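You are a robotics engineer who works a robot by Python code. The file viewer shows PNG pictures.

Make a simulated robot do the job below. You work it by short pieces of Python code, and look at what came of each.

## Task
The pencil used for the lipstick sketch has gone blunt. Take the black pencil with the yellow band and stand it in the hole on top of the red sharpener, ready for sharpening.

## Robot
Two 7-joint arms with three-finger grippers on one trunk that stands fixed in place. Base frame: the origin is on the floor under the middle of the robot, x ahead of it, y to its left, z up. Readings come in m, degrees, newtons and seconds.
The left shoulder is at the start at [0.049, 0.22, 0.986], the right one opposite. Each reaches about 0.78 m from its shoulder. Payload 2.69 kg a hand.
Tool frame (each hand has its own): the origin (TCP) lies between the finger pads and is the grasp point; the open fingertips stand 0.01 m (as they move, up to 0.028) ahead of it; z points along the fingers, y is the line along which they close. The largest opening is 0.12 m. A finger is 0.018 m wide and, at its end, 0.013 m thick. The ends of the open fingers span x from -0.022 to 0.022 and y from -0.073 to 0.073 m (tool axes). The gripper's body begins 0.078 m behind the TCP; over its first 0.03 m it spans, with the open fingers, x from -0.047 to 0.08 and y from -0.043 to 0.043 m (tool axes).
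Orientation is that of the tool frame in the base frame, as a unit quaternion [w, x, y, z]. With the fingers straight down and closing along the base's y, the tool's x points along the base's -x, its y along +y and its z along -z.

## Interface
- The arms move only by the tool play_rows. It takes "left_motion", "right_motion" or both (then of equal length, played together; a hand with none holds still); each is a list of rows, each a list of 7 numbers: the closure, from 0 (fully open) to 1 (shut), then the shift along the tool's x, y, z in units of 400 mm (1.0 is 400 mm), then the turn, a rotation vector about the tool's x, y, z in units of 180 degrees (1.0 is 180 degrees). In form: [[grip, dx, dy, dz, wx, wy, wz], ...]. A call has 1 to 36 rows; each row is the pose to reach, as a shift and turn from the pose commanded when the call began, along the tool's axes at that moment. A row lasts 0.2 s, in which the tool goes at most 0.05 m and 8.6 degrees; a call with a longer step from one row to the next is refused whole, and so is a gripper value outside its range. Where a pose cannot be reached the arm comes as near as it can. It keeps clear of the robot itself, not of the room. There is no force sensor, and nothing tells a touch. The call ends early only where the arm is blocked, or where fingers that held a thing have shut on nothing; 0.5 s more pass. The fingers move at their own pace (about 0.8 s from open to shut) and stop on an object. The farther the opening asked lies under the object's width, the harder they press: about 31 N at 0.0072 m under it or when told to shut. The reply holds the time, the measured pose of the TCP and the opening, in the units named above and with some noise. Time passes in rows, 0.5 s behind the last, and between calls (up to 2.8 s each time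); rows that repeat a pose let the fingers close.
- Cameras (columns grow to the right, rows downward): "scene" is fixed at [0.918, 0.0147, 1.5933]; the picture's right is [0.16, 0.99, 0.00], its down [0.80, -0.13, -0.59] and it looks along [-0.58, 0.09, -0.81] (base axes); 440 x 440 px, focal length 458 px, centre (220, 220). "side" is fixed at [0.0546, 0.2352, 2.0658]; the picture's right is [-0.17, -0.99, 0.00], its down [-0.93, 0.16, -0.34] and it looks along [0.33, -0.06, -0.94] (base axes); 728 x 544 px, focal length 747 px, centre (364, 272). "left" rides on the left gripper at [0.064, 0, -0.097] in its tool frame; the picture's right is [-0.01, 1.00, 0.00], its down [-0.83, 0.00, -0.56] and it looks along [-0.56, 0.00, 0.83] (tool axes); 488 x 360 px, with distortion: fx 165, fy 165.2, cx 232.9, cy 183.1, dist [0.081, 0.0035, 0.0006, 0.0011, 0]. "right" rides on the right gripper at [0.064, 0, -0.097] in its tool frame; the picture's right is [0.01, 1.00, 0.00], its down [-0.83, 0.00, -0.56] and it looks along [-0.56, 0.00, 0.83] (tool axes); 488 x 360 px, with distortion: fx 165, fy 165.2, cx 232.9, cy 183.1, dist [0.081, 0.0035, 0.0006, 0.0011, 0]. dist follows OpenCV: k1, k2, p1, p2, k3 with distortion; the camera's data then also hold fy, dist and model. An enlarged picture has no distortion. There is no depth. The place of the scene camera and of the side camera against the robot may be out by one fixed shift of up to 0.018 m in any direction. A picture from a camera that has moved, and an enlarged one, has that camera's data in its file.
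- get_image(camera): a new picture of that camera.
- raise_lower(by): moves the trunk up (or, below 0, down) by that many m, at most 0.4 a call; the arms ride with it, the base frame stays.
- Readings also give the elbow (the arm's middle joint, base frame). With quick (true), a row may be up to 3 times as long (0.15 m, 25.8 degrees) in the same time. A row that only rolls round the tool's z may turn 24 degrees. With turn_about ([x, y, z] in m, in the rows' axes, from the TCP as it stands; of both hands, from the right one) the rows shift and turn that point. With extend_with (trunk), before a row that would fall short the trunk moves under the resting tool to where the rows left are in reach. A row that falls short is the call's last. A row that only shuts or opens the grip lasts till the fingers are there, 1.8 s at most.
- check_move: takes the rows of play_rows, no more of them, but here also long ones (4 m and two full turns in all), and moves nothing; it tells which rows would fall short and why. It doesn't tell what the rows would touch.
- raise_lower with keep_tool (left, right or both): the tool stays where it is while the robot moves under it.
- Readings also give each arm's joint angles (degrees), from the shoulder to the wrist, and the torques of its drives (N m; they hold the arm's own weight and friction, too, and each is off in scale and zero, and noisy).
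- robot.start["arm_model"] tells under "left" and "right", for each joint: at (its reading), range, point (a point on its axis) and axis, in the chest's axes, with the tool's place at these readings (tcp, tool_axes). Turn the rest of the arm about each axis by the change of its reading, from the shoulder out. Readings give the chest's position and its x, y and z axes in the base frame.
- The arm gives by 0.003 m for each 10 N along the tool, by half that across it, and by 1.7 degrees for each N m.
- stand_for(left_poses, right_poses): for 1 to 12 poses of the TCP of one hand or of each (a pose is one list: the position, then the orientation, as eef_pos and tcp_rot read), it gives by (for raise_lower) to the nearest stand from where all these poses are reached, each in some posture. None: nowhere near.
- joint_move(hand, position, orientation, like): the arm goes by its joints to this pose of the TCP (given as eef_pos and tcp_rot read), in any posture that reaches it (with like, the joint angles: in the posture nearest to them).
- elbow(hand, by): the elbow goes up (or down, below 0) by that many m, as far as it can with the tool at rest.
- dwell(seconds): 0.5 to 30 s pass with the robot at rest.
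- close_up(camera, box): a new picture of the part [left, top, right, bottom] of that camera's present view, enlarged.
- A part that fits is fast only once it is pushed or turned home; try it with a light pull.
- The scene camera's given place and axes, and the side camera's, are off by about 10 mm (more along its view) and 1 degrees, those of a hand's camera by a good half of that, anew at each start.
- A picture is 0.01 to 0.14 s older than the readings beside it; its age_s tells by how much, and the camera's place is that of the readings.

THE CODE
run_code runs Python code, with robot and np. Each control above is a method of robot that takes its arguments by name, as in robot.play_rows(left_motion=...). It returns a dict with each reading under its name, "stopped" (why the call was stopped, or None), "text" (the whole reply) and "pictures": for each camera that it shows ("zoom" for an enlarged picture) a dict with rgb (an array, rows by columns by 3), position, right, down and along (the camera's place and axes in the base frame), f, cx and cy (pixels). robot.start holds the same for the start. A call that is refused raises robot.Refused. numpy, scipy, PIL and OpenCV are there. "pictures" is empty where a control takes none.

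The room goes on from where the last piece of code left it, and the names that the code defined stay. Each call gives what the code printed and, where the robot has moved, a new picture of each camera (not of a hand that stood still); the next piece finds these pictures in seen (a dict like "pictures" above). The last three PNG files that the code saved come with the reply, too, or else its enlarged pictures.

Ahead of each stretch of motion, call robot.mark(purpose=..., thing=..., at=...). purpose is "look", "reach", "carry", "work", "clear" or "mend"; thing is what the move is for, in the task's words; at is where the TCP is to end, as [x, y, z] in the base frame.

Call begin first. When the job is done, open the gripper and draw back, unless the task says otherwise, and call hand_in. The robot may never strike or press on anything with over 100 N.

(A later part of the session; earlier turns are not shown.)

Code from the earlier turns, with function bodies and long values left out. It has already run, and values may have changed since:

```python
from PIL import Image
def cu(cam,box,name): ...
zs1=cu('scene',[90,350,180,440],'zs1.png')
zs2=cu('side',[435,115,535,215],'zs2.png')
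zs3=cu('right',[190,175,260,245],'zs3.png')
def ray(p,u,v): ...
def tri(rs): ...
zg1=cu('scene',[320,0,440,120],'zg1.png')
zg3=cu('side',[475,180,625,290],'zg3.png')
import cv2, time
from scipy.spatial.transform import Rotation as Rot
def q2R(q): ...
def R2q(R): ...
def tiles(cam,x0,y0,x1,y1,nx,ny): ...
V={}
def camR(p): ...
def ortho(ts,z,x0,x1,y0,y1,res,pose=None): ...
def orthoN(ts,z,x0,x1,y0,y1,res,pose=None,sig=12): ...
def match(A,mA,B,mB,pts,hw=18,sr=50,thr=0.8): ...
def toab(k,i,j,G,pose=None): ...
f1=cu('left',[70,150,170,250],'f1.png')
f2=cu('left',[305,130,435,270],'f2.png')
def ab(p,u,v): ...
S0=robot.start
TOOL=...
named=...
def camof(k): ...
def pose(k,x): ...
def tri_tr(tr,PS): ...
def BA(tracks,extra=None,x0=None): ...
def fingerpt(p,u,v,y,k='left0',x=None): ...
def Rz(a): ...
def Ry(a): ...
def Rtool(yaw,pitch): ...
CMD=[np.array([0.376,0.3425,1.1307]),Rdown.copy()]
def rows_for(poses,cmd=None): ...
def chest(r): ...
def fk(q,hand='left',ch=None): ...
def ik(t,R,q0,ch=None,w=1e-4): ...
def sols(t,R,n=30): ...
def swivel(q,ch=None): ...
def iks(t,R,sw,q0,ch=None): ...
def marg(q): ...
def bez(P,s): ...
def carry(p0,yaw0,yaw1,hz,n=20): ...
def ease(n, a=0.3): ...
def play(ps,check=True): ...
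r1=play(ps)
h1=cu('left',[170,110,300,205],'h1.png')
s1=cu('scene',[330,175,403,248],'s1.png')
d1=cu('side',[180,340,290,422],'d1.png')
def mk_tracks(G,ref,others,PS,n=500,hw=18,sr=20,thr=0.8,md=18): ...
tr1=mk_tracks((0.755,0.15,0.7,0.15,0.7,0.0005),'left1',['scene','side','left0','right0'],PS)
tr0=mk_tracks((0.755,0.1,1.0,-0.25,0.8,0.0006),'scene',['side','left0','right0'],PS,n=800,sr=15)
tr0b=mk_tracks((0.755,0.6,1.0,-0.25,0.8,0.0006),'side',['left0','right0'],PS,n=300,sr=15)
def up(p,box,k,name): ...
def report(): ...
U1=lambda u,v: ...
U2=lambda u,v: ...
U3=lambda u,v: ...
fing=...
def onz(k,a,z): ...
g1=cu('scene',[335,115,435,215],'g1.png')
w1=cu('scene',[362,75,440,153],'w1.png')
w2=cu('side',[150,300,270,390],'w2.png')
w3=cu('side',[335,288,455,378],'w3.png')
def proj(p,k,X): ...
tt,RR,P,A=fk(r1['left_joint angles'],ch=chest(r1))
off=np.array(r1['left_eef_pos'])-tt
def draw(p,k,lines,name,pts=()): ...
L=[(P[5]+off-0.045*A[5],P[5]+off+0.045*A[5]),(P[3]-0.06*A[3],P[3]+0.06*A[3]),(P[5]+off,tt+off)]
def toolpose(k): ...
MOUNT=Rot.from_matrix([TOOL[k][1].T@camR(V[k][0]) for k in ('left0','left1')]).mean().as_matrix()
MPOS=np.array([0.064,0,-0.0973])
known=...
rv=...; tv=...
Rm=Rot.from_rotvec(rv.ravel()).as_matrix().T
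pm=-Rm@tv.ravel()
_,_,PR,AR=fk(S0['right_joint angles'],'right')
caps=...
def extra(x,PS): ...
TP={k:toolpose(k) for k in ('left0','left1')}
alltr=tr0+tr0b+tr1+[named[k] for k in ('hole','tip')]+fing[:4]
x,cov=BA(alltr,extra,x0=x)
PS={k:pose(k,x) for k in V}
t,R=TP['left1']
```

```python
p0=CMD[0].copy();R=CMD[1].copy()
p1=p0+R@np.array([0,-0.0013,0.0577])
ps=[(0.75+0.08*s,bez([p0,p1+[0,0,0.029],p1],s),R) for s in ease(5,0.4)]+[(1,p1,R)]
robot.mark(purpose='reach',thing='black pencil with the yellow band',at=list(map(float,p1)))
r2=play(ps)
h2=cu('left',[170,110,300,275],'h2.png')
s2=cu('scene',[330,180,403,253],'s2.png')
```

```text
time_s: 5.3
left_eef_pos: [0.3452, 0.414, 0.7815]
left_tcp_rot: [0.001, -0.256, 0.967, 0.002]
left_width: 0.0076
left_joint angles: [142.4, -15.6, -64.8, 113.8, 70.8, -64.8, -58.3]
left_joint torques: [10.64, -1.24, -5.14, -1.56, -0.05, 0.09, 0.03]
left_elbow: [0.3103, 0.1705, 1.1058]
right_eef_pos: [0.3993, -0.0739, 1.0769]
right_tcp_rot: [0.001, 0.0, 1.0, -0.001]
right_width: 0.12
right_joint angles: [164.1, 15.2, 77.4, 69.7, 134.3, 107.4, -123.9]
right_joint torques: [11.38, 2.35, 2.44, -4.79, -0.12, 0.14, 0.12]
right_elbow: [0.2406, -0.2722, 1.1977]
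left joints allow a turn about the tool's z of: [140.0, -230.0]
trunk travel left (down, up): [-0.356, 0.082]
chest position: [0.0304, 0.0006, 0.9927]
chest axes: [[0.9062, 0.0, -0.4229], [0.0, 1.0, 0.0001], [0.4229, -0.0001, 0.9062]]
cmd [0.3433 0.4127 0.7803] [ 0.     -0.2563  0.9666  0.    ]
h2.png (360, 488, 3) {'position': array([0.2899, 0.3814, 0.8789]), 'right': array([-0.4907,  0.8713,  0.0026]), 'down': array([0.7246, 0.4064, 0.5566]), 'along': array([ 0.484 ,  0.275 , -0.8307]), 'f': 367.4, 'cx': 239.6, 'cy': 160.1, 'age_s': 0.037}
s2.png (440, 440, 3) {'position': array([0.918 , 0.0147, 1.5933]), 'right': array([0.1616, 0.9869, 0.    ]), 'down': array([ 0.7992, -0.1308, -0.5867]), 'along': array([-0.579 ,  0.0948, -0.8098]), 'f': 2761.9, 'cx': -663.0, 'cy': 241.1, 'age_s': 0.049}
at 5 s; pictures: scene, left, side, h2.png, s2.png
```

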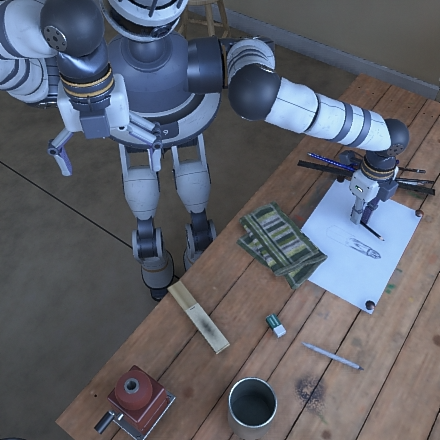

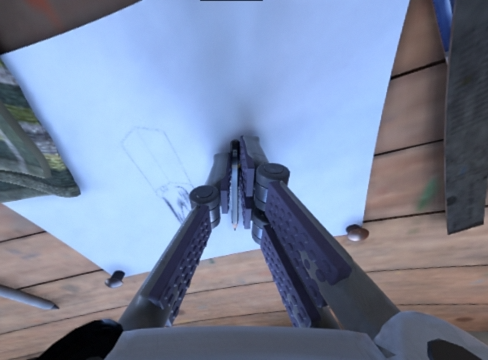

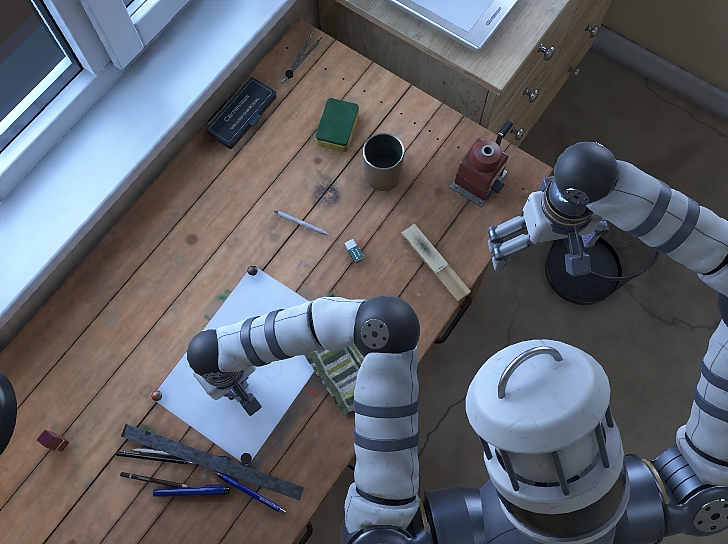

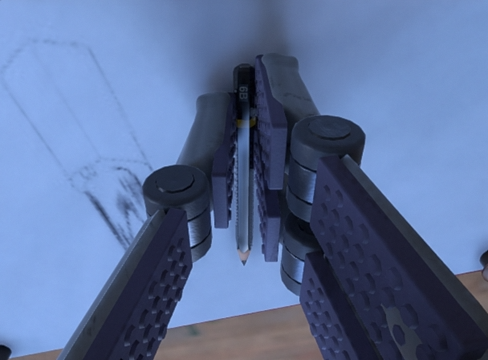

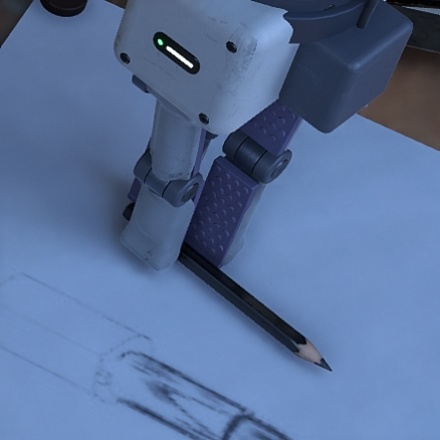

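```python
V['left2']=[h2];TP['left2']=toolpose('left2');PS['left2']=pose('left2',x)
def rayk(k,a):
    o,Rc=PS[k];d=Rc@np.append(a,1);return o,d/np.linalg.norm(d)
def rayT(k,a,tp):
    o,d=rayk(k,a);t,R=TP[tp];return (o-t)@R,d@R
print('box corner',tri([rayT('scene',ab(zg1,285,224),'left0'),rayT('scene',ab(g1,258,297),'left1'),rayT('scene',ab(s2,327,132),'left2')]))
print('tip in tool',tri([rayT('scene',ab(s2,331,371),'left2'),rayT('left2',ab(h2,244.5,266),'left2')]),TP['left2'][0])
sc=S0['pictures']['scene'];sd=S0['pictures']['side']
print('mug',tri([rayk('scene',ab(sc,252.5,402)),rayk('side',ab(sd,383.5,150.5)),rayk('left0',ab(f1,358,250.5))]))
print('crank',tri([rayk('scene',ab(zs1,40,395)),rayk('side',ab(zs2,497,45)),rayk('right0',ab(zs3,143,308))]))
def carry(p0,p1,yaw0,yaw1,n):
    out=[]
    ss=np.linspace(0,1,400)
    def at(s):
        t=bez([p0,p0+[0,0,0.09],p0+[0.16,0.0,0.09],p1+[-0.0,0.36,-0.01],p1+[0.0,0.12,0.02],p1],s)
        u=np.clip((s-0.05)/0.92,0,1)
        return t,Rtool(yaw0+(yaw1-yaw0)*bez([0,0.15,0.75,0.95,1],u),90*bez([0,0.03,0.45,0.93,1],u))
    A=[at(s) for s in ss]
    c=np.concatenate([[0],np.cumsum([np.hypot(np.linalg.norm(b[0]-a[0])/0.05,Rot.from_matrix(a[1].T@b[1]).magnitude()/np.radians(8.6)) for a,b in zip(A[:-1],A[1:])])])
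    return [(1,)+at(np.interp(e*c[-1],c,ss)) for e in ease(n,0.17)]
hole=tri_tr(named['hole'],PS)[0]
YAW=-60
R1=Rtool(YAW,90);tipT=np.array([-0.0768,0,0.0255])
p1=hole+[0,0,0.022]-R1@tipT
ps=carry(CMD[0],p1,29.7,YAW,25)
print(robot.check_move(left_motion=rows_for(ps+[(1,p1-[0,0,0.07],R1)]))['text'])
q=np.array(r2['left_joint angles']);pv=CMD
for g,t,R in ps:
    best=[]
    for sw in range(-70,50,10):
        qq,e=iks(t,R,sw,q);best.append((marg(qq),sw,qq))
    m,sw,q=max(best,key=lambda b:b[0])
    print(t.round(3),'tip',(t+R@tipT).round(3),'step',round(np.linalg.norm(t-pv[0]),3),round(np.degrees(Rot.from_matrix(R.T@pv[1]).magnitude()),1),round(m),sw,q.round(0),[b[1] for b in best if b[0]>0]);pv=(t,R)
```

```text
box corner (array([-0.0454, -0.0155, -0.0922]), [np.float64(0.0007), np.float64(0.0001), np.float64(0.0008)])
tip in tool (array([-0.0768, -0.0004,  0.0249]), [np.float64(0.0), np.float64(0.0)]) [0.3454 0.4133 0.7816]
mug (array([0.7134, 0.0911, 0.8391]), [np.float64(0.0004), np.float64(0.0015), np.float64(0.0013)])
crank (array([ 0.7202, -0.1427,  0.8581]), [np.float64(0.0006), np.float64(0.0002), np.float64(0.0005)])
every row is in reach
[0.344 0.413 0.786] tip [0.41  0.451 0.761] step 0.006 0.0 14 -40 [156.  -8. -51. 114.  56. -51. -49.] [-70, -60, -50, -40, -30, -20]
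[0.348 0.412 0.802] tip [0.415 0.45  0.777] step 0.017 0.3 12 -40 [158.  -8. -52. 113.  53. -53. -47.] [-70, -60, -50, -40, -30, -20]
[0.359 0.411 0.818] tip [0.428 0.445 0.794] step 0.019 3.8 11 -40 [159. -10. -52. 111.  52. -54. -49.] [-70, -60, -50, -40, -30]
[0.377 0.408 0.83 ] tip [0.45  0.436 0.81 ] step 0.022 5.9 10 -40 [160. -11. -52. 110.  53. -55. -52.] [-70, -60, -50, -40, -30]
[0.4   0.402 0.839] tip [0.477 0.422 0.824] step 0.025 7.3 9 -40 [161. -12. -51. 108.  56. -54. -58.] [-70, -60, -50, -40, -30]
[0.423 0.394 0.843] tip [0.502 0.406 0.834] step 0.025 7.4 9 -40 [161. -13. -50. 107.  60. -53. -65.] [-60, -50, -40, -30]
[0.446 0.384 0.845] tip [0.526 0.387 0.843] step 0.025 7.4 9 -40 [161. -13. -49. 107.  66. -52. -73.] [-60, -50, -40, -30]
[0.468 0.372 0.846] tip [0.549 0.367 0.85 ] step 0.025 7.4 10 -40 [160. -13. -48. 106.  73. -52. -82.] [-60, -50, -40, -30]
[0.489 0.358 0.845] tip [0.569 0.346 0.856] step 0.026 7.3 10 -40 [159. -13. -47. 106.  80. -53. -90.] [-60, -50, -40, -30, -20]
[0.51  0.342 0.844] tip [0.587 0.323 0.861] step 0.026 7.3 10 -40 [158. -13. -46. 105.  88. -55. -99.] [-60, -50, -40, -30, -20]
[0.53  0.324 0.842] tip [0.603 0.298 0.866] step 0.027 7.2 10 -40 [ 156.  -13.  -45.  104.   95.  -58. -106.] [-60, -50, -40, -30, -20, -10]
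[0.549 0.304 0.839] tip [0.617 0.273 0.87 ] step 0.028 7.1 12 -30 [ 158.   -7.  -37.  102.   96.  -53. -114.] [-60, -50, -40, -30, -20, -10, 0]
[0.566 0.282 0.837] tip [0.629 0.247 0.875] step 0.029 7.0 15 -30 [ 155.   -7.  -35.  100.  101.  -57. -120.] [-60, -50, -40, -30, -20, -10, 0, 10, 20, 30, 40]
[0.583 0.257 0.834] tip [0.639 0.219 0.878] step 0.03 6.9 17 -30 [ 152.   -6.  -34.   97.  107.  -61. -125.] [-60, -50, -40, -30, -20, -10, 0, 10, 20, 30, 40]
[0.598 0.23  0.832] tip [0.648 0.191 0.882] step 0.031 6.7 18 -20 [ 152.   -0.  -25.   94.  106.  -58. -131.] [-60, -50, -40, -30, -20, -10, 0, 10, 20, 30, 40]
[0.611 0.201 0.829] tip [0.655 0.162 0.885] step 0.032 6.6 22 -20 [ 148.   -1.  -23.   90.  110.  -63. -134.] [-60, -50, -40, -30, -20, -10, 0, 10, 20, 30, 40]
[0.623 0.17  0.827] tip [0.66  0.132 0.888] step 0.034 6.3 28 40 [ 142.   36.   26.   85.   70.  -25. -138.] [-60, -50, -40, -30, -20, -10, 0, 10, 20, 30, 40]
[0.633 0.136 0.825] tip [0.664 0.1   0.891] step 0.035 6.1 29 40 [ 137.   32.   29.   81.   74.  -31. -143.] [-50, -40, -30, -20, -10, 0, 10, 20, 30, 40]
[0.641 0.1   0.824] tip [0.667 0.067 0.893] step 0.037 5.7 28 0 [ 138.    6.   -2.   75.  108.  -61. -144.] [-50, -40, -30, -20, -10, 0, 10, 20, 30, 40]
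[0.647 0.061 0.822] tip [0.668 0.031 0.895] step 0.039 5.3 26 10 [ 133.    8.    8.   70.  104.  -58. -146.] [-50, -40, -30, -20, -10, 0, 10, 20, 30, 40]
[0.651 0.02  0.821] tip [ 0.668 -0.007  0.895] step 0.041 4.7 26 10 [ 128.    3.    9.   63.  107.  -60. -146.] [-40, -30, -20, -10, 0, 10, 20, 30, 40]
[ 0.653 -0.016  0.819] tip [ 0.667 -0.04   0.895] step 0.036 3.3 25 20 [ 123.    4.   19.   57.  102.  -56. -147.] [-40, -30, -20, -10, 0, 10, 20, 30, 40]
[ 0.654 -0.044  0.817] tip [ 0.666 -0.066  0.894] step 0.027 1.8 25 30 [ 118.    4.   28.   52.   95.  -51. -147.] [-30, -20, -10, 0, 10, 20, 30, 40]
[ 0.654 -0.061  0.815] tip [ 0.666 -0.083  0.892] step 0.017 0.2 25 40 [ 115.    5.   37.   50.   88.  -46. -147.] [-30, -20, -10, 0, 10, 20, 30, 40]
[ 0.654 -0.067  0.814] tip [ 0.666 -0.089  0.891] step 0.006 0.0 25 40 [ 115.    4.   37.   49.   88.  -46. -147.] [-30, -20, -10, 0, 10, 20, 30, 40]
at 5 s; pictures: scene, side
```

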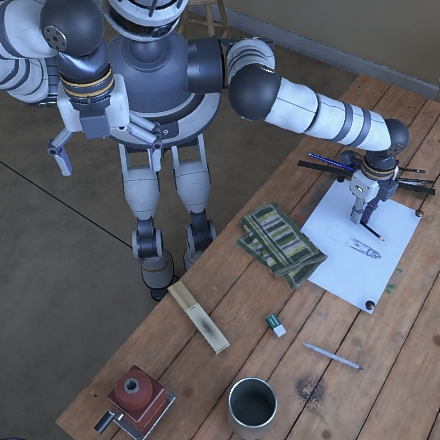

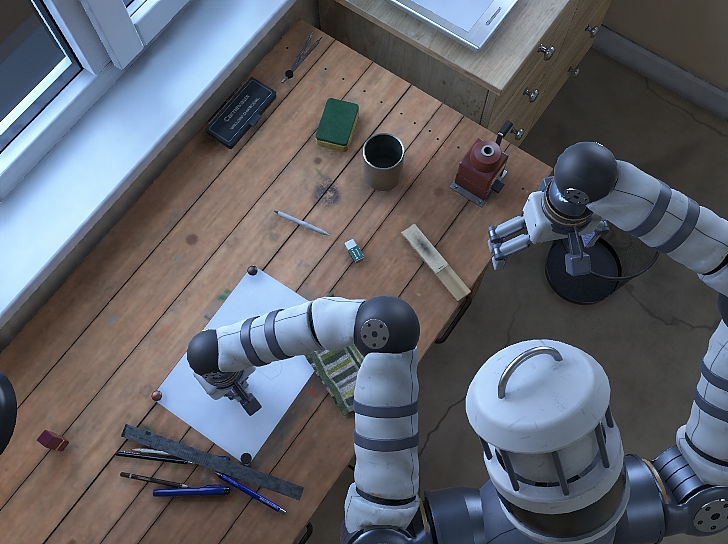

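```python
def carry(p0,p1,yaw0,yaw1,n):
    ss=np.linspace(0,1,400)
    def at(s):
        t=bez([p0,p0+[0,0,0.09],p0+[0.17,0.0,0.10],p1+[0.0,0.36,-0.01],p1+[0.0,0.10,0.025],p1],s)
        u=np.clip((s-0.05)/0.92,0,1)
        a=bez([0,0.15,0.75,0.95,1],u)
        return t,Rtool(yaw0+(yaw1-yaw0)*a,90*bez([0,0.05,0.6,0.95,1],u))@Rz(-180*bez([0,0.15,0.7,0.93,1],u))
    A=[at(s) for s in ss]
    c=np.concatenate([[0],np.cumsum([np.hypot(np.linalg.norm(b[0]-a[0])/0.05,Rot.from_matrix(a[1].T@b[1]).magnitude()/np.radians(8.6)) for a,b in zip(A[:-1],A[1:])])])
    return [(1,)+at(np.interp(e*c[-1],c,ss)) for e in ease(n,0.17)]
YAW=-57
R1=Rtool(YAW,90)@Rz(180);tipT=np.array([-0.0768,-0.0003,0.025]);print(R1)
p1=hole+[0,0,0.022]-R1@tipT
ps=carry(CMD[0],p1,29.7,YAW,25)
print(robot.check_move(left_motion=rows_for(ps+[(1,p1-[0,0,0.07],R1),(0.6,p1-[0,0,0.07],R1),(0.6,p1-0.1*R1[:,2],R1)]))['text'])
q=np.array(r2['left_joint angles']);pv=CMD
for g,t,R in ps:
    best=[]
    for sw in range(-70,50,10):
        qq,e=iks(t,R,sw,q);best.append((marg(qq),sw,qq))
    m,sw,q=max(best,key=lambda b:b[0])
    print(t.round(3),'tip',(t+R@tipT).round(3),'step',round(np.linalg.norm(t-pv[0]),3),round(np.degrees(Rot.from_matrix(R.T@pv[1]).magnitude()),1),round(m),sw,q.round(0),[b[1] for b in best if b[0]>0]);pv=(t,R)
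```

```text
[[ 0.     -0.8387  0.5446]
 [-0.     -0.5446 -0.8387]
 [ 1.      0.     -0.    ]]
every row is in reach
[0.344 0.413 0.787] tip [0.411 0.45  0.762] step 0.007 0.0 14 -40 [156.  -8. -51. 114.  56. -51. -49.] [-70, -60, -50, -40, -30, -20]
[0.349 0.412 0.805] tip [0.416 0.451 0.78 ] step 0.018 0.7 12 -40 [158.  -9. -52. 112.  53. -53. -46.] [-70, -60, -50, -40, -30, -20]
[0.361 0.411 0.822] tip [0.426 0.454 0.8  ] step 0.021 4.4 10 -40 [160. -10. -52. 111.  52. -54. -40.] [-70, -60, -50, -40, -30]
[0.382 0.408 0.839] tip [0.443 0.457 0.822] step 0.027 6.6 8 -40 [162. -12. -52. 110.  54. -54. -34.] [-70, -60, -50, -40, -30]
[0.407 0.401 0.854] tip [0.464 0.456 0.842] step 0.03 8.2 7 -40 [163. -13. -52. 110.  58. -53. -28.] [-60, -50, -40, -30]
[0.431 0.392 0.867] tip [0.484 0.452 0.858] step 0.029 8.4 6 -40 [164. -14. -51. 109.  63. -53. -23.] [-60, -50, -40]
[0.455 0.38  0.878] tip [0.503 0.445 0.871] step 0.029 8.4 5 -40 [165. -15. -50. 109.  70. -53. -20.] [-60, -50, -40]
[0.478 0.367 0.888] tip [0.521 0.434 0.879] step 0.028 8.5 5 -40 [165. -15. -50. 108.  77. -54. -17.] [-50, -40]
[0.499 0.351 0.897] tip [0.539 0.421 0.885] step 0.028 8.5 5 -40 [165. -15. -49. 107.  83. -57. -14.] [-50, -40]
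[0.519 0.334 0.906] tip [0.556 0.404 0.888] step 0.028 8.5 6 -40 [164. -15. -49. 106.  89. -59. -10.] [-50, -40, -30]
[0.538 0.315 0.914] tip [0.573 0.384 0.889] step 0.028 8.5 7 -40 [163. -15. -48. 105.  95. -62.  -6.] [-50, -40, -30]
[0.556 0.295 0.922] tip [0.589 0.361 0.889] step 0.028 8.5 8 -40 [162. -15. -47. 103. 100. -66.  -1.] [-50, -40, -30]
[0.572 0.273 0.93 ] tip [0.604 0.334 0.888] step 0.029 8.4 8 -40 [160. -15. -46. 101. 105. -69.   5.] [-50, -40, -30, -20]
[0.586 0.248 0.937] tip [0.619 0.303 0.888] step 0.029 8.4 8 -40 [159. -15. -44.  99. 109. -72.  10.] [-50, -40, -30, -20]
[0.6   0.223 0.944] tip [0.632 0.27  0.887] step 0.03 8.3 8 -30 [162. -10. -35.  97. 108. -68.  13.] [-50, -40, -30, -20, -10]
[0.612 0.195 0.951] tip [0.643 0.233 0.887] step 0.031 8.2 10 -30 [160. -11. -33.  94. 112. -70.  19.] [-50, -40, -30, -20, -10, 0, 10, 20, 30, 40]
[0.622 0.165 0.957] tip [0.653 0.194 0.888] step 0.032 8.0 11 -30 [158. -12. -31.  91. 116. -72.  25.] [-50, -40, -30, -20, -10, 0, 10, 20, 30, 40]
[0.632 0.133 0.963] tip [0.661 0.152 0.89 ] step 0.034 7.8 13 40 [157.  32.  26.  88.  73. -26.  24.] [-40, -30, -20, -10, 0, 10, 20, 30, 40]
[0.639 0.098 0.968] tip [0.666 0.107 0.892] step 0.036 7.6 17 40 [153.  29.  29.  85.  79. -29.  26.] [-40, -30, -20, -10, 0, 10, 20, 30, 40]
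[0.645 0.06  0.972] tip [0.669 0.06  0.895] step 0.038 7.2 21 40 [149.  25.  32.  81.  83. -31.  28.] [-40, -30, -20, -10, 0, 10, 20, 30, 40]
[0.65  0.02  0.974] tip [0.67  0.011 0.896] step 0.041 6.7 25 40 [145.  20.  35.  77.  88. -33.  30.] [-30, -20, -10, 0, 10, 20, 30, 40]
[ 0.652 -0.016  0.974] tip [ 0.669 -0.032  0.897] step 0.036 5.1 28 40 [142.  16.  38.  74.  91. -35.  32.] [-30, -20, -10, 0, 10, 20, 30, 40]
[ 0.652 -0.043  0.972] tip [ 0.667 -0.063  0.895] step 0.027 3.3 31 40 [139.  13.  39.  70.  93. -35.  33.] [-20, -10, 0, 10, 20, 30, 40]
[ 0.652 -0.061  0.969] tip [ 0.666 -0.082  0.892] step 0.019 0.9 32 40 [138.  10.  40.  69.  95. -34.  33.] [-20, -10, 0, 10, 20, 30, 40]
[ 0.652 -0.068  0.967] tip [ 0.666 -0.089  0.891] step 0.007 0.0 32 40 [138.   9.  40.  68.  96. -34.  32.] [-20, -10, 0, 10, 20, 30, 40]
at 5 s; pictures: scene, side
```

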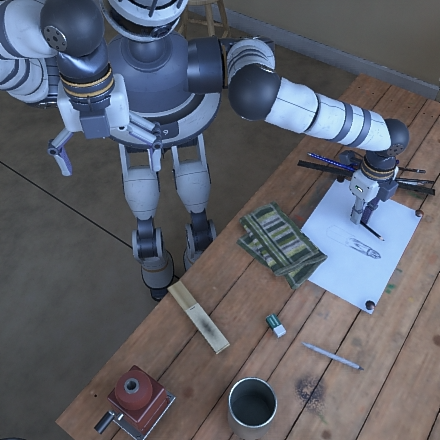

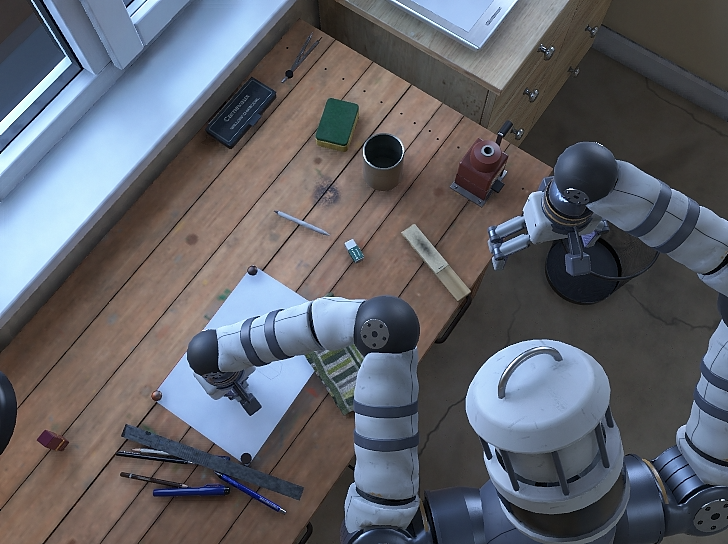

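```python
p1=hole+[0,0,0.02]-R1@tipT-np.array([0.001,0.001,0])
ps=carry(CMD[0],p1,29.7,YAW,26)
robot.mark(purpose='carry',thing='black pencil with the yellow band',at=list(map(float,p1)))
r3=play(ps)
if r3:
    h3=cu('left',[190,195,280,275],'h3.png')
    s3=cu('scene',[85,340,170,425],'s3.png')
    d3=cu('side',[440,85,560,175],'d3.png')
```

```text
time_s: 10.9
left_eef_pos: [0.6532, -0.0679, 0.9644]
left_tcp_rot: [0.337, 0.622, -0.337, 0.622]
left_width: 0.0073
left_joint angles: [145.7, -11.3, 4.9, 68.4, 122.9, -56.7, 42.3]
left_joint torques: [15.65, 1.99, 0.83, -5.48, 0.8, -0.97, 0.05]
left_elbow: [0.3092, 0.1608, 1.1105]
right_eef_pos: [0.3994, -0.074, 1.0767]
right_tcp_rot: [0.001, 0.0, 1.0, -0.001]
right_width: 0.12
right_joint angles: [163.8, 15.3, 77.3, 70.0, 134.2, 107.2, -123.9]
right_joint torques: [11.7, 2.66, 2.58, -4.85, -0.1, 0.14, 0.1]
right_elbow: [0.2425, -0.2705, 1.1997]
left joints allow a turn about the tool's z of: [80.0, -140.0]
trunk travel left (down, up): [-0.356, 0.082]
chest position: [0.0301, -0.0008, 0.9955]
chest axes: [[0.9074, 0.0, -0.4202], [0.0, 1.0, 0.0001], [0.4202, -0.0001, 0.9074]]
cmd [ 0.6515 -0.069   0.9654] [ 0.3374  0.6214 -0.3374  0.6214]
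h3.png (360, 488, 3) {'position': array([0.599 , 0.012 , 1.0281]), 'right': array([-0.8364, -0.5482, -0.0067]), 'down': array([-0.3019,  0.4706, -0.8291]), 'along': array([ 0.4576, -0.6914, -0.5591]), 'f': 762.9, 'cx': 234.5, 'cy': -54.5, 'age_s': 0.053}
s3.png (440, 440, 3) {'position': array([0.918 , 0.0147, 1.5933]), 'right': array([0.1616, 0.9869, 0.    ]), 'down': array([ 0.7992, -0.1308, -0.5867]), 'along': array([-0.579 ,  0.0948, -0.8098]), 'f': 2372.0, 'cx': 698.8, 'cy': -621.2, 'age_s': 0.032}
d3.png (544, 728, 3) {'position': array([0.0546, 0.2352, 2.0658]), 'right': array([-0.1692, -0.9856,  0.    ]), 'down': array([-0.9286,  0.1594, -0.3351]), 'along': array([ 0.3302, -0.0567, -0.9422]), 'f': 4517.1, 'cx': -458.0, 'cy': 1130.3, 'age_s': 0.04}
at 11 s; pictures: scene, left, side, h3.png, s3.png, d3.png
```

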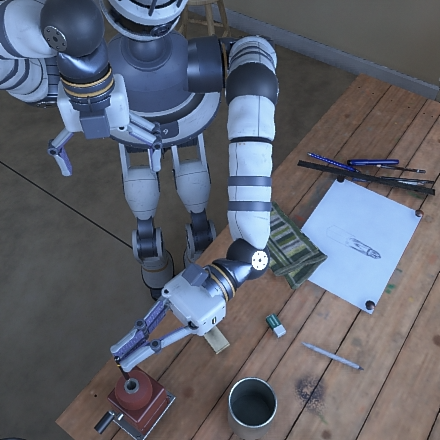

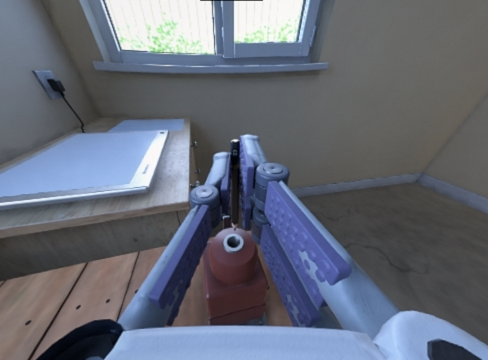

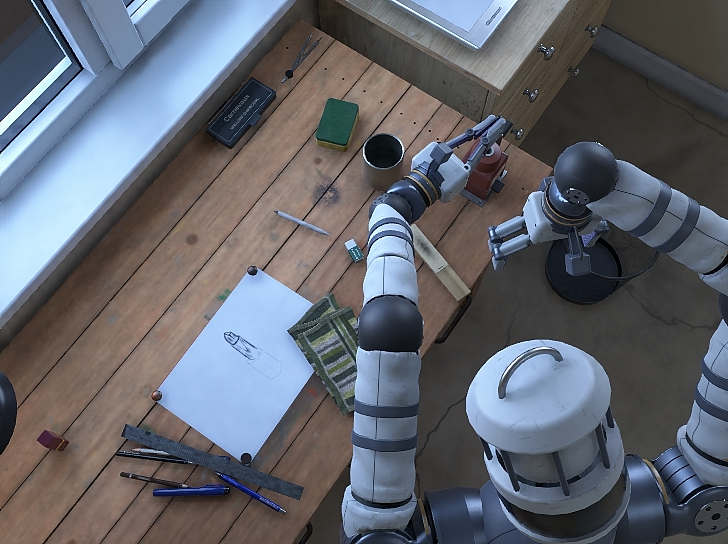

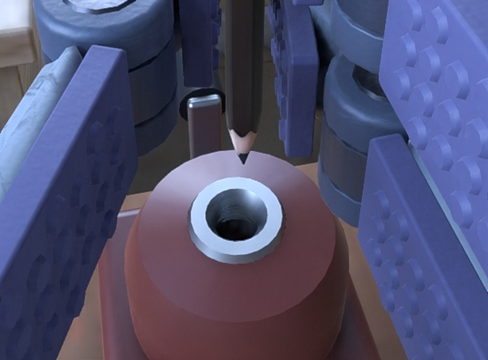

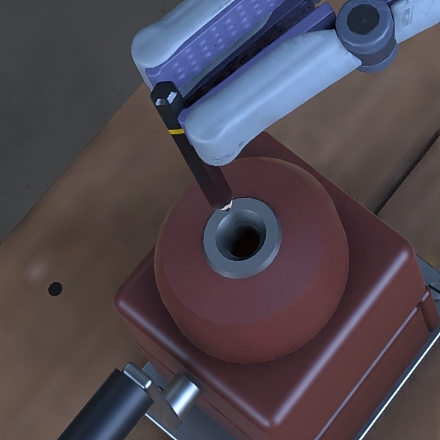

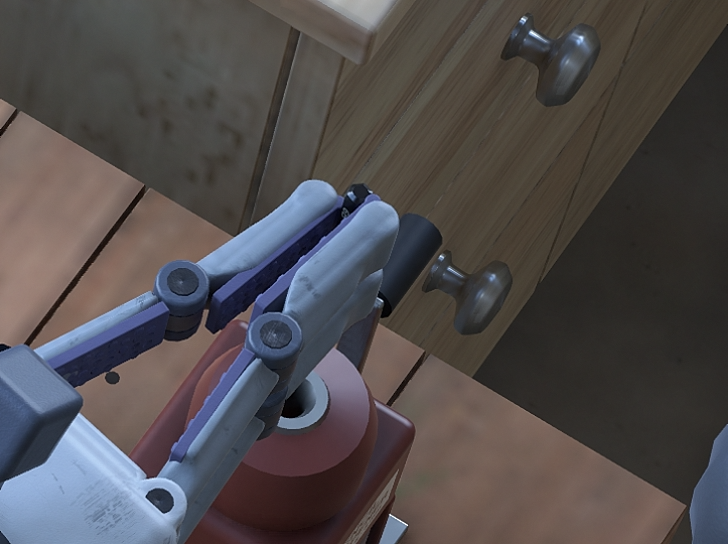

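```python
V['left3']=[h3];TP['left3']=toolpose('left3');PS['left3']=pose('left3',x)
e3=cu('right',[185,205,290,290],'e3.png')
V['right3']=[e3];PS['right3']=pose('right3',x)
h3b=cu('left',[195,130,275,200],'h3b.png')
up(s3,(130,60,310,300),4,'u2.png');up(e3,(100,0,340,360),3,'u3.png');up(h3b,(140,0,340,260),3,'u1.png')
```

```text
e3.png (360, 488, 3) {'position': array([ 0.3368, -0.0728,  1.1757]), 'right': array([-0.0042,  1.    , -0.0005]), 'down': array([0.8305, 0.0038, 0.5571]), 'along': array([ 0.557 ,  0.0019, -0.8305]), 'f': 726.5, 'cx': 224.4, 'cy': -95.2, 'age_s': 0.03}
h3b.png (360, 488, 3) {'position': array([0.599 , 0.012 , 1.0281]), 'right': array([-0.8364, -0.5482, -0.0067]), 'down': array([-0.3019,  0.4706, -0.8291]), 'along': array([ 0.4576, -0.6914, -0.5591]), 'f': 853.4, 'cx': 233.5, 'cy': 272.2, 'age_s': 0.053}
at 11 s; pictures: u2.png, u3.png, u1.png
```

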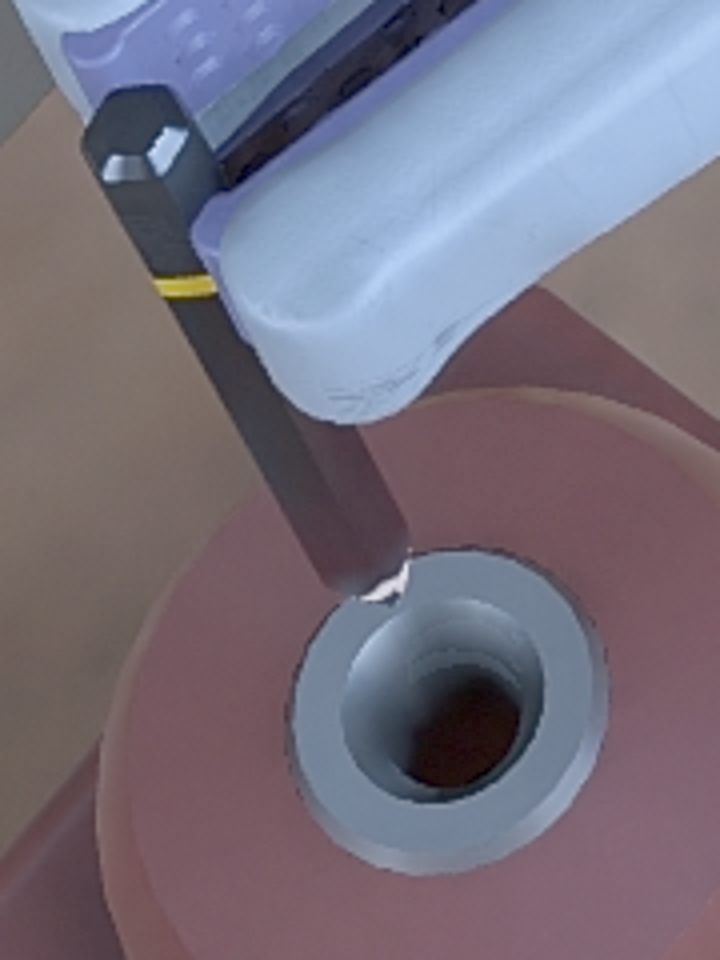

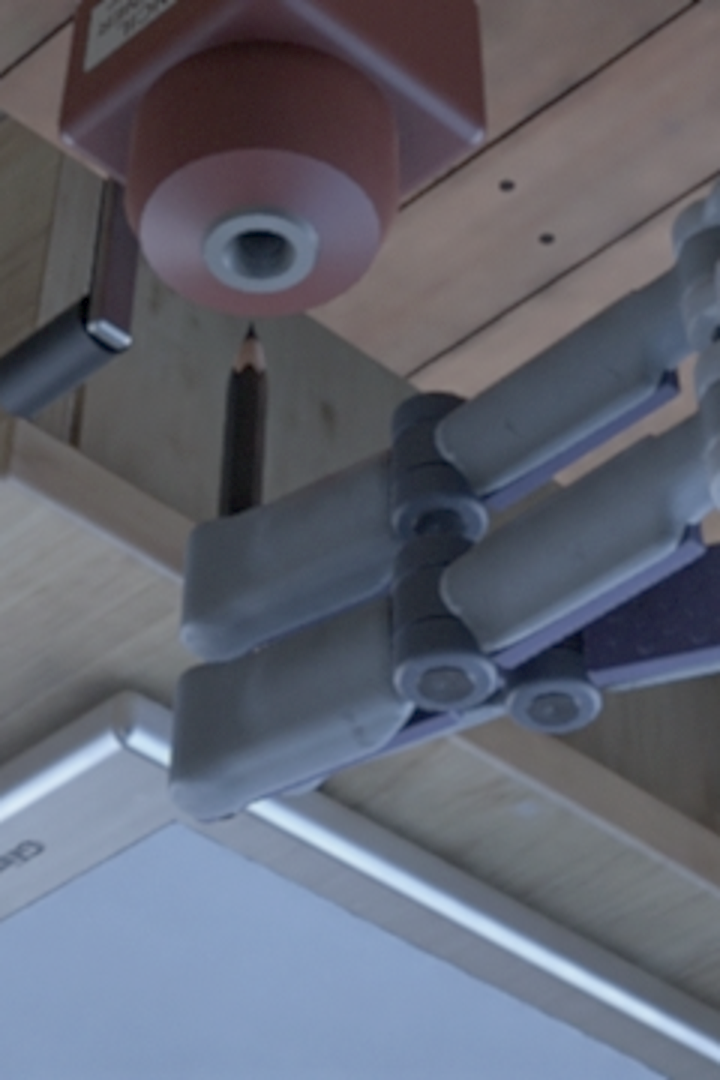

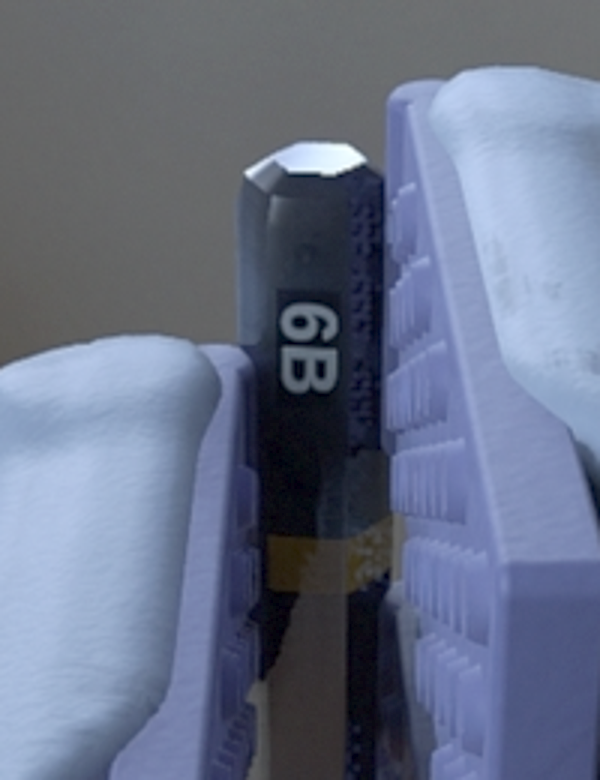

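```python
W1=lambda u,v: ab(h3b,140+u/3,v/3)
W2=lambda u,v: ab(s3,130+u/4,60+v/4)
W3=lambda u,v: ab(e3,100+u/3,v/3)
Ht={'scene':W2(443,701),'left3':ab(h3,236.8,214),'right3':W3(262,255),'side':ab(zs2,379,193.5)}
Tt={'scene':W2(396,604),'left3':ab(h3,243.7,165),'right3':W3(252.5,320)}
Et={'scene':W2(133,122),'left3':W1(317,158),'side':ab(d3,359,193)}
H,e=tri_tr(Ht,PS);print('hole',H,e)
T,e=tri_tr(Tt,PS);print('tip',T,e,T-H)
E,e=tri_tr(Et,PS);print('end',E,e,E-T)
for ks in (('scene','left3'),('scene','right3'),('left3','right3')):
    print(ks,tri_tr({k:Tt[k] for k in ks},PS)[0]-tri_tr({k:Ht[k] for k in ks},PS)[0])
ks=('scene','left3');print(tri_tr({k:Et[k] for k in ks},PS)[0]-tri_tr({k:Tt[k] for k in ks},PS)[0])
t,R=TP['left3'];print(t,R,(T-t)@R,(E-t)@R)
d=np.linalg.norm(H-PS['left3'][0]);dz=((H-PS['left3'][0])@PS['left3'][1])[2]
print('rim dia',(268-206)/762.9*dz,'bore',(257-216)/762.9*(dz+0.004))
hz=cu('scene',[120,374,144,398],'hz.png')
a=(255*(hz['rgb']/255.)**0.45).astype(np.uint8);Image.fromarray(a).save('hz.png')
```

```text
hole [ 0.6671 -0.0885  0.8694] [-1.326   1.6371  0.2068 -0.0804 -2.4108  1.4513  0.6379  2.2281  0.5613
  0.2432  1.3167 -0.2287]
tip [ 0.6656 -0.0892  0.8872] [-0.7402  1.8846 -0.0229  0.0389 -2.0455  1.4514  0.0624  2.6367 -0.1164] [-0.0015 -0.0007  0.0178]
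end [ 0.6653 -0.0898  0.9834] [-2.1301  2.8681  0.3556  1.2637 -0.1791  2.3317 -0.3466  0.3331 -0.2961] [-0.0003 -0.0006  0.0962]
('scene', 'left3') [-0.0016 -0.0006  0.0178]
('scene', 'right3') [-0.0016 -0.0007  0.0177]
('left3', 'right3') [-0.0014 -0.001   0.0176]
[-0.0004 -0.001   0.0951]
[ 0.6523 -0.0691  0.9638] [[-0.0003 -0.8366  0.5477]
 [-0.0044 -0.5477 -0.8366]
 [ 1.     -0.0027 -0.0035]] [-0.0764  0.      0.0243] [0.0198 0.0004 0.0243]
rim dia 0.014719284611208052 bore 0.009948689665189189
hz.png (440, 440, 3) {'position': array([0.918 , 0.0147, 1.5933]), 'right': array([0.1616, 0.9869, 0.    ]), 'down': array([ 0.7992, -0.1308, -0.5867]), 'along': array([-0.579 ,  0.0948, -0.8098]), 'f': 7331.7, 'cx': 1628.0, 'cy': -2436.0, 'age_s': 0.032}
at 11 s; pictures: hz.png
```

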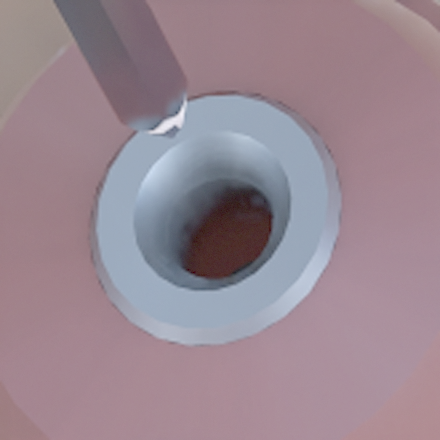

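```python
def jac(r,pt):
    _,_,P,A=fk(r['left_joint angles'],ch=chest(r));return np.array([np.cross(a,pt-p) for p,a in zip(P,A)])
p0=CMD[0].copy();R=CMD[1].copy()
lat=np.array([0.0016,0.0008,0]);dn=0.0178+0.025
ps=[(1,p0+lat*min(1,s*3.0)-[0,0,dn*s],R) for s in ease(7,0.35)]
robot.mark(purpose='carry',thing='black pencil into the hole on top of the red sharpener',at=list(map(float,ps[-1][1])))
r4=play(ps)
print('Jz',jac(r4,H)[:,2])
h4=cu('left',[190,175,280,255],'h4.png')
s4=cu('scene',[85,340,170,425],'s4.png')
e4=cu('right',[185,195,290,280],'e4.png')
V['left4']=[h4];TP['left4']=toolpose('left4');PS['left4']=pose('left4',x);print(TP['left4'][0]-TP['left3'][0])
```

```text
time_s: 12.5
left_eef_pos: [0.655, -0.0663, 0.9225]
left_tcp_rot: [0.336, 0.622, -0.338, 0.622]
left_width: 0.0073
left_joint angles: [139.5, -10.7, 5.4, 65.9, 123.4, -57.8, 38.0]
left_joint torques: [15.55, 2.2, 1.04, -5.15, 0.89, -1.08, -0.03]
left_elbow: [0.3223, 0.1661, 1.0812]
right_eef_pos: [0.3993, -0.0739, 1.0769]
right_tcp_rot: [0.001, 0.0, 1.0, -0.001]
right_width: 0.12
right_joint angles: [163.9, 15.3, 77.3, 70.0, 134.2, 107.2, -123.9]
right_joint torques: [11.22, 1.88, 2.42, -4.85, -0.11, 0.14, 0.12]
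right_elbow: [0.2425, -0.2705, 1.1997]
left joints allow a turn about the tool's z of: [70.0, -140.0]
trunk travel left (down, up): [-0.356, 0.082]
chest position: [0.0301, -0.0007, 0.9955]
chest axes: [[0.9074, 0.0, -0.4202], [0.0, 1.0, 0.0], [0.4202, 0.0, 0.9074]]
cmd [ 0.6531 -0.0682  0.9226] [ 0.3374  0.6214 -0.3374  0.6214]
Jz [ 0.6189  0.1284  0.1601 -0.3921  0.1278 -0.1916  0.0002]
h4.png (360, 488, 3) {'position': array([0.602 , 0.0116, 0.9871]), 'right': array([-0.8384, -0.545 , -0.0059]), 'down': array([-0.2995,  0.4699, -0.8304]), 'along': array([ 0.4553, -0.6944, -0.5572]), 'f': 752.8, 'cx': 234.7, 'cy': 36.8, 'age_s': 0.036}
s4.png (440, 440, 3) {'position': array([0.918 , 0.0147, 1.5933]), 'right': array([0.1616, 0.9869, 0.    ]), 'down': array([ 0.7992, -0.1308, -0.5867]), 'along': array([-0.579 ,  0.0948, -0.8098]), 'f': 2372.0, 'cx': 698.8, 'cy': -621.2, 'age_s': 0.048}
e4.png (360, 488, 3) {'position': array([ 0.3367, -0.0727,  1.1758]), 'right': array([-0.0042,  1.    , -0.0002]), 'down': array([0.8302, 0.0036, 0.5574]), 'along': array([ 0.5574,  0.0021, -0.8302]), 'f': 720.5, 'cx': 224.6, 'cy': -51.5, 'age_s': 0.046}
[ 0.0027 -0.0008 -0.0408]
at 13 s; pictures: scene, left, side, h4.png, s4.png, e4.png
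```

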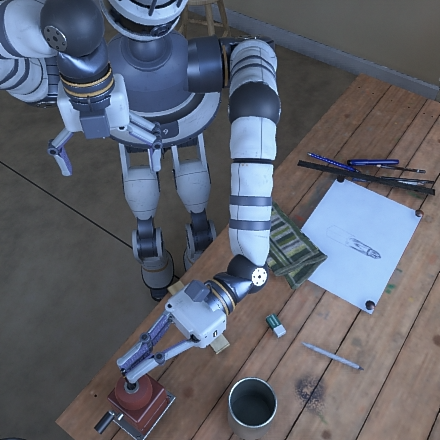

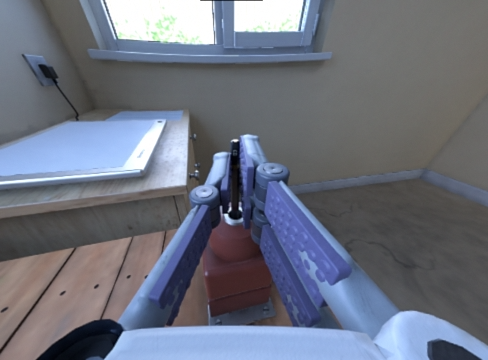

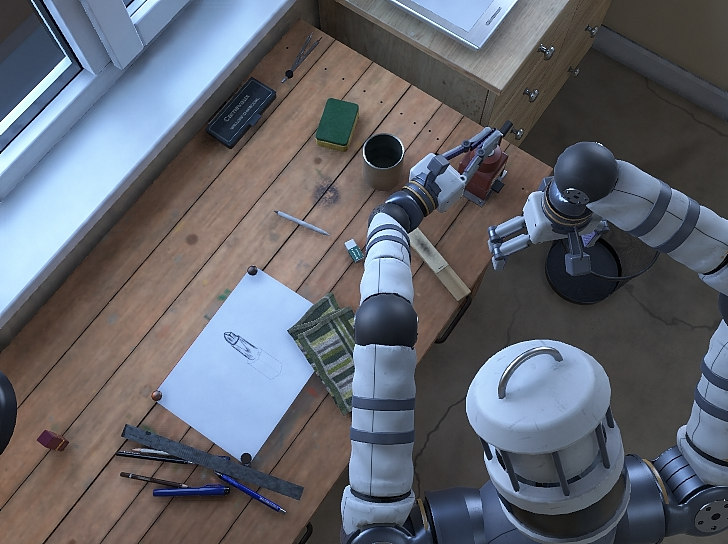

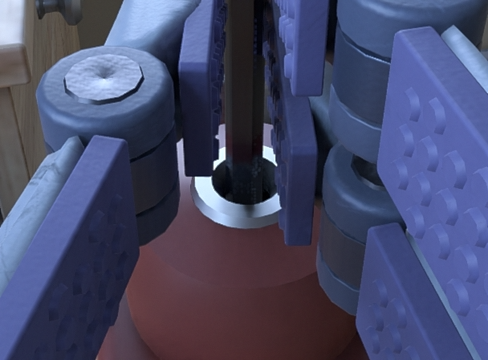

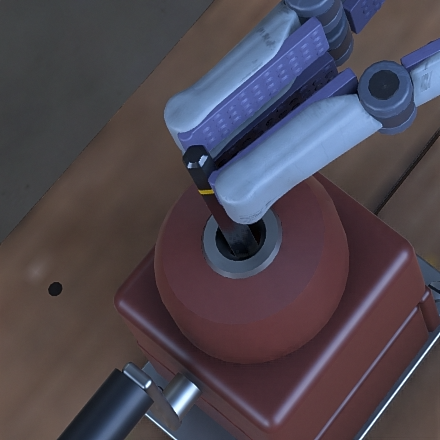

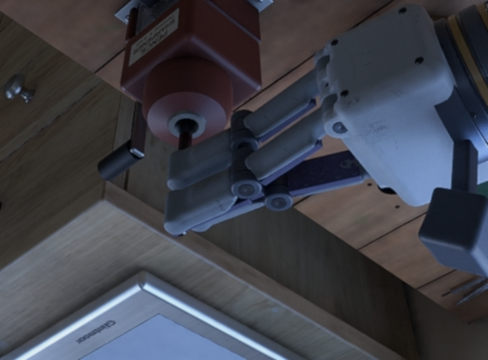

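```python
tau0=np.array(r4['left_joint torques'])
sg=np.array([0.5,0.5,0.25,0.25,0.08,0.08,0.08])
def fz(r):
    J=jac(r,H)[:,2]/sg;dt=(np.array(r['left_joint torques'])-tau0)/sg
    return -(J@dt)/(J@J)
robot.mark(purpose='carry',thing='black pencil down to its seat in the red sharpener',at=list(map(float,CMD[0]-[0,0,0.012])))
depth=0.025;log=[]
while depth<0.044:
    p=CMD[0]-[0,0,0.004];rows=rows_for([(1,p,CMD[1])])
    r=robot.play_rows(left_motion=rows);CMD[0]=p;depth+=0.004;log.append(r)
    print(round(depth,3),r['left_eef_pos'],r['left_width'],r['left_joint torques'],'F',round(fz(r),1),r['stopped'])
    if fz(r)>2.5 or r['stopped']: break
h5=cu('left',[195,130,275,200],'h5.png')
s5=cu('scene',[85,340,170,425],'s5.png')
e5=cu('right',[185,195,290,280],'e5.png')
```

```text
0.029 [0.6535, -0.0666, 0.917] 0.0073 [15.54, 2.34, 1.34, -5.05, 0.87, -1.17, -0.05] F -0.2 None
0.033 [0.6538, -0.067, 0.9139] 0.0073 [14.54, 1.83, 1.19, -5.0, 0.71, -0.85, -0.03] F 1.1 None
0.037 [0.6542, -0.0671, 0.9138] 0.0073 [12.3, 1.62, 0.59, -3.52, 0.35, -0.02, -0.11] F 4.9 None
h5.png (360, 488, 3) {'position': array([0.6008, 0.0133, 0.9759]), 'right': array([-0.838 , -0.5457, -0.0064]), 'down': array([-0.298 ,  0.4675, -0.8322]), 'along': array([ 0.457 , -0.6955, -0.5544]), 'f': 853.4, 'cx': 233.5, 'cy': 272.2, 'age_s': 0.036}
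s5.png (440, 440, 3) {'position': array([0.918 , 0.0147, 1.5933]), 'right': array([0.1616, 0.9869, 0.    ]), 'down': array([ 0.7992, -0.1308, -0.5867]), 'along': array([-0.579 ,  0.0948, -0.8098]), 'f': 2372.0, 'cx': 698.8, 'cy': -621.2, 'age_s': 0.048}
e5.png (360, 488, 3) {'position': array([ 0.3352, -0.0744,  1.1754]), 'right': array([-0.0058,  1.    ,  0.0003]), 'down': array([0.8307, 0.0046, 0.5567]), 'along': array([ 0.5567,  0.0035, -0.8307]), 'f': 720.5, 'cx': 224.6, 'cy': -51.5, 'age_s': 0.046}
at 14 s; pictures: scene, left, side, h5.png, s5.png, e5.png
```

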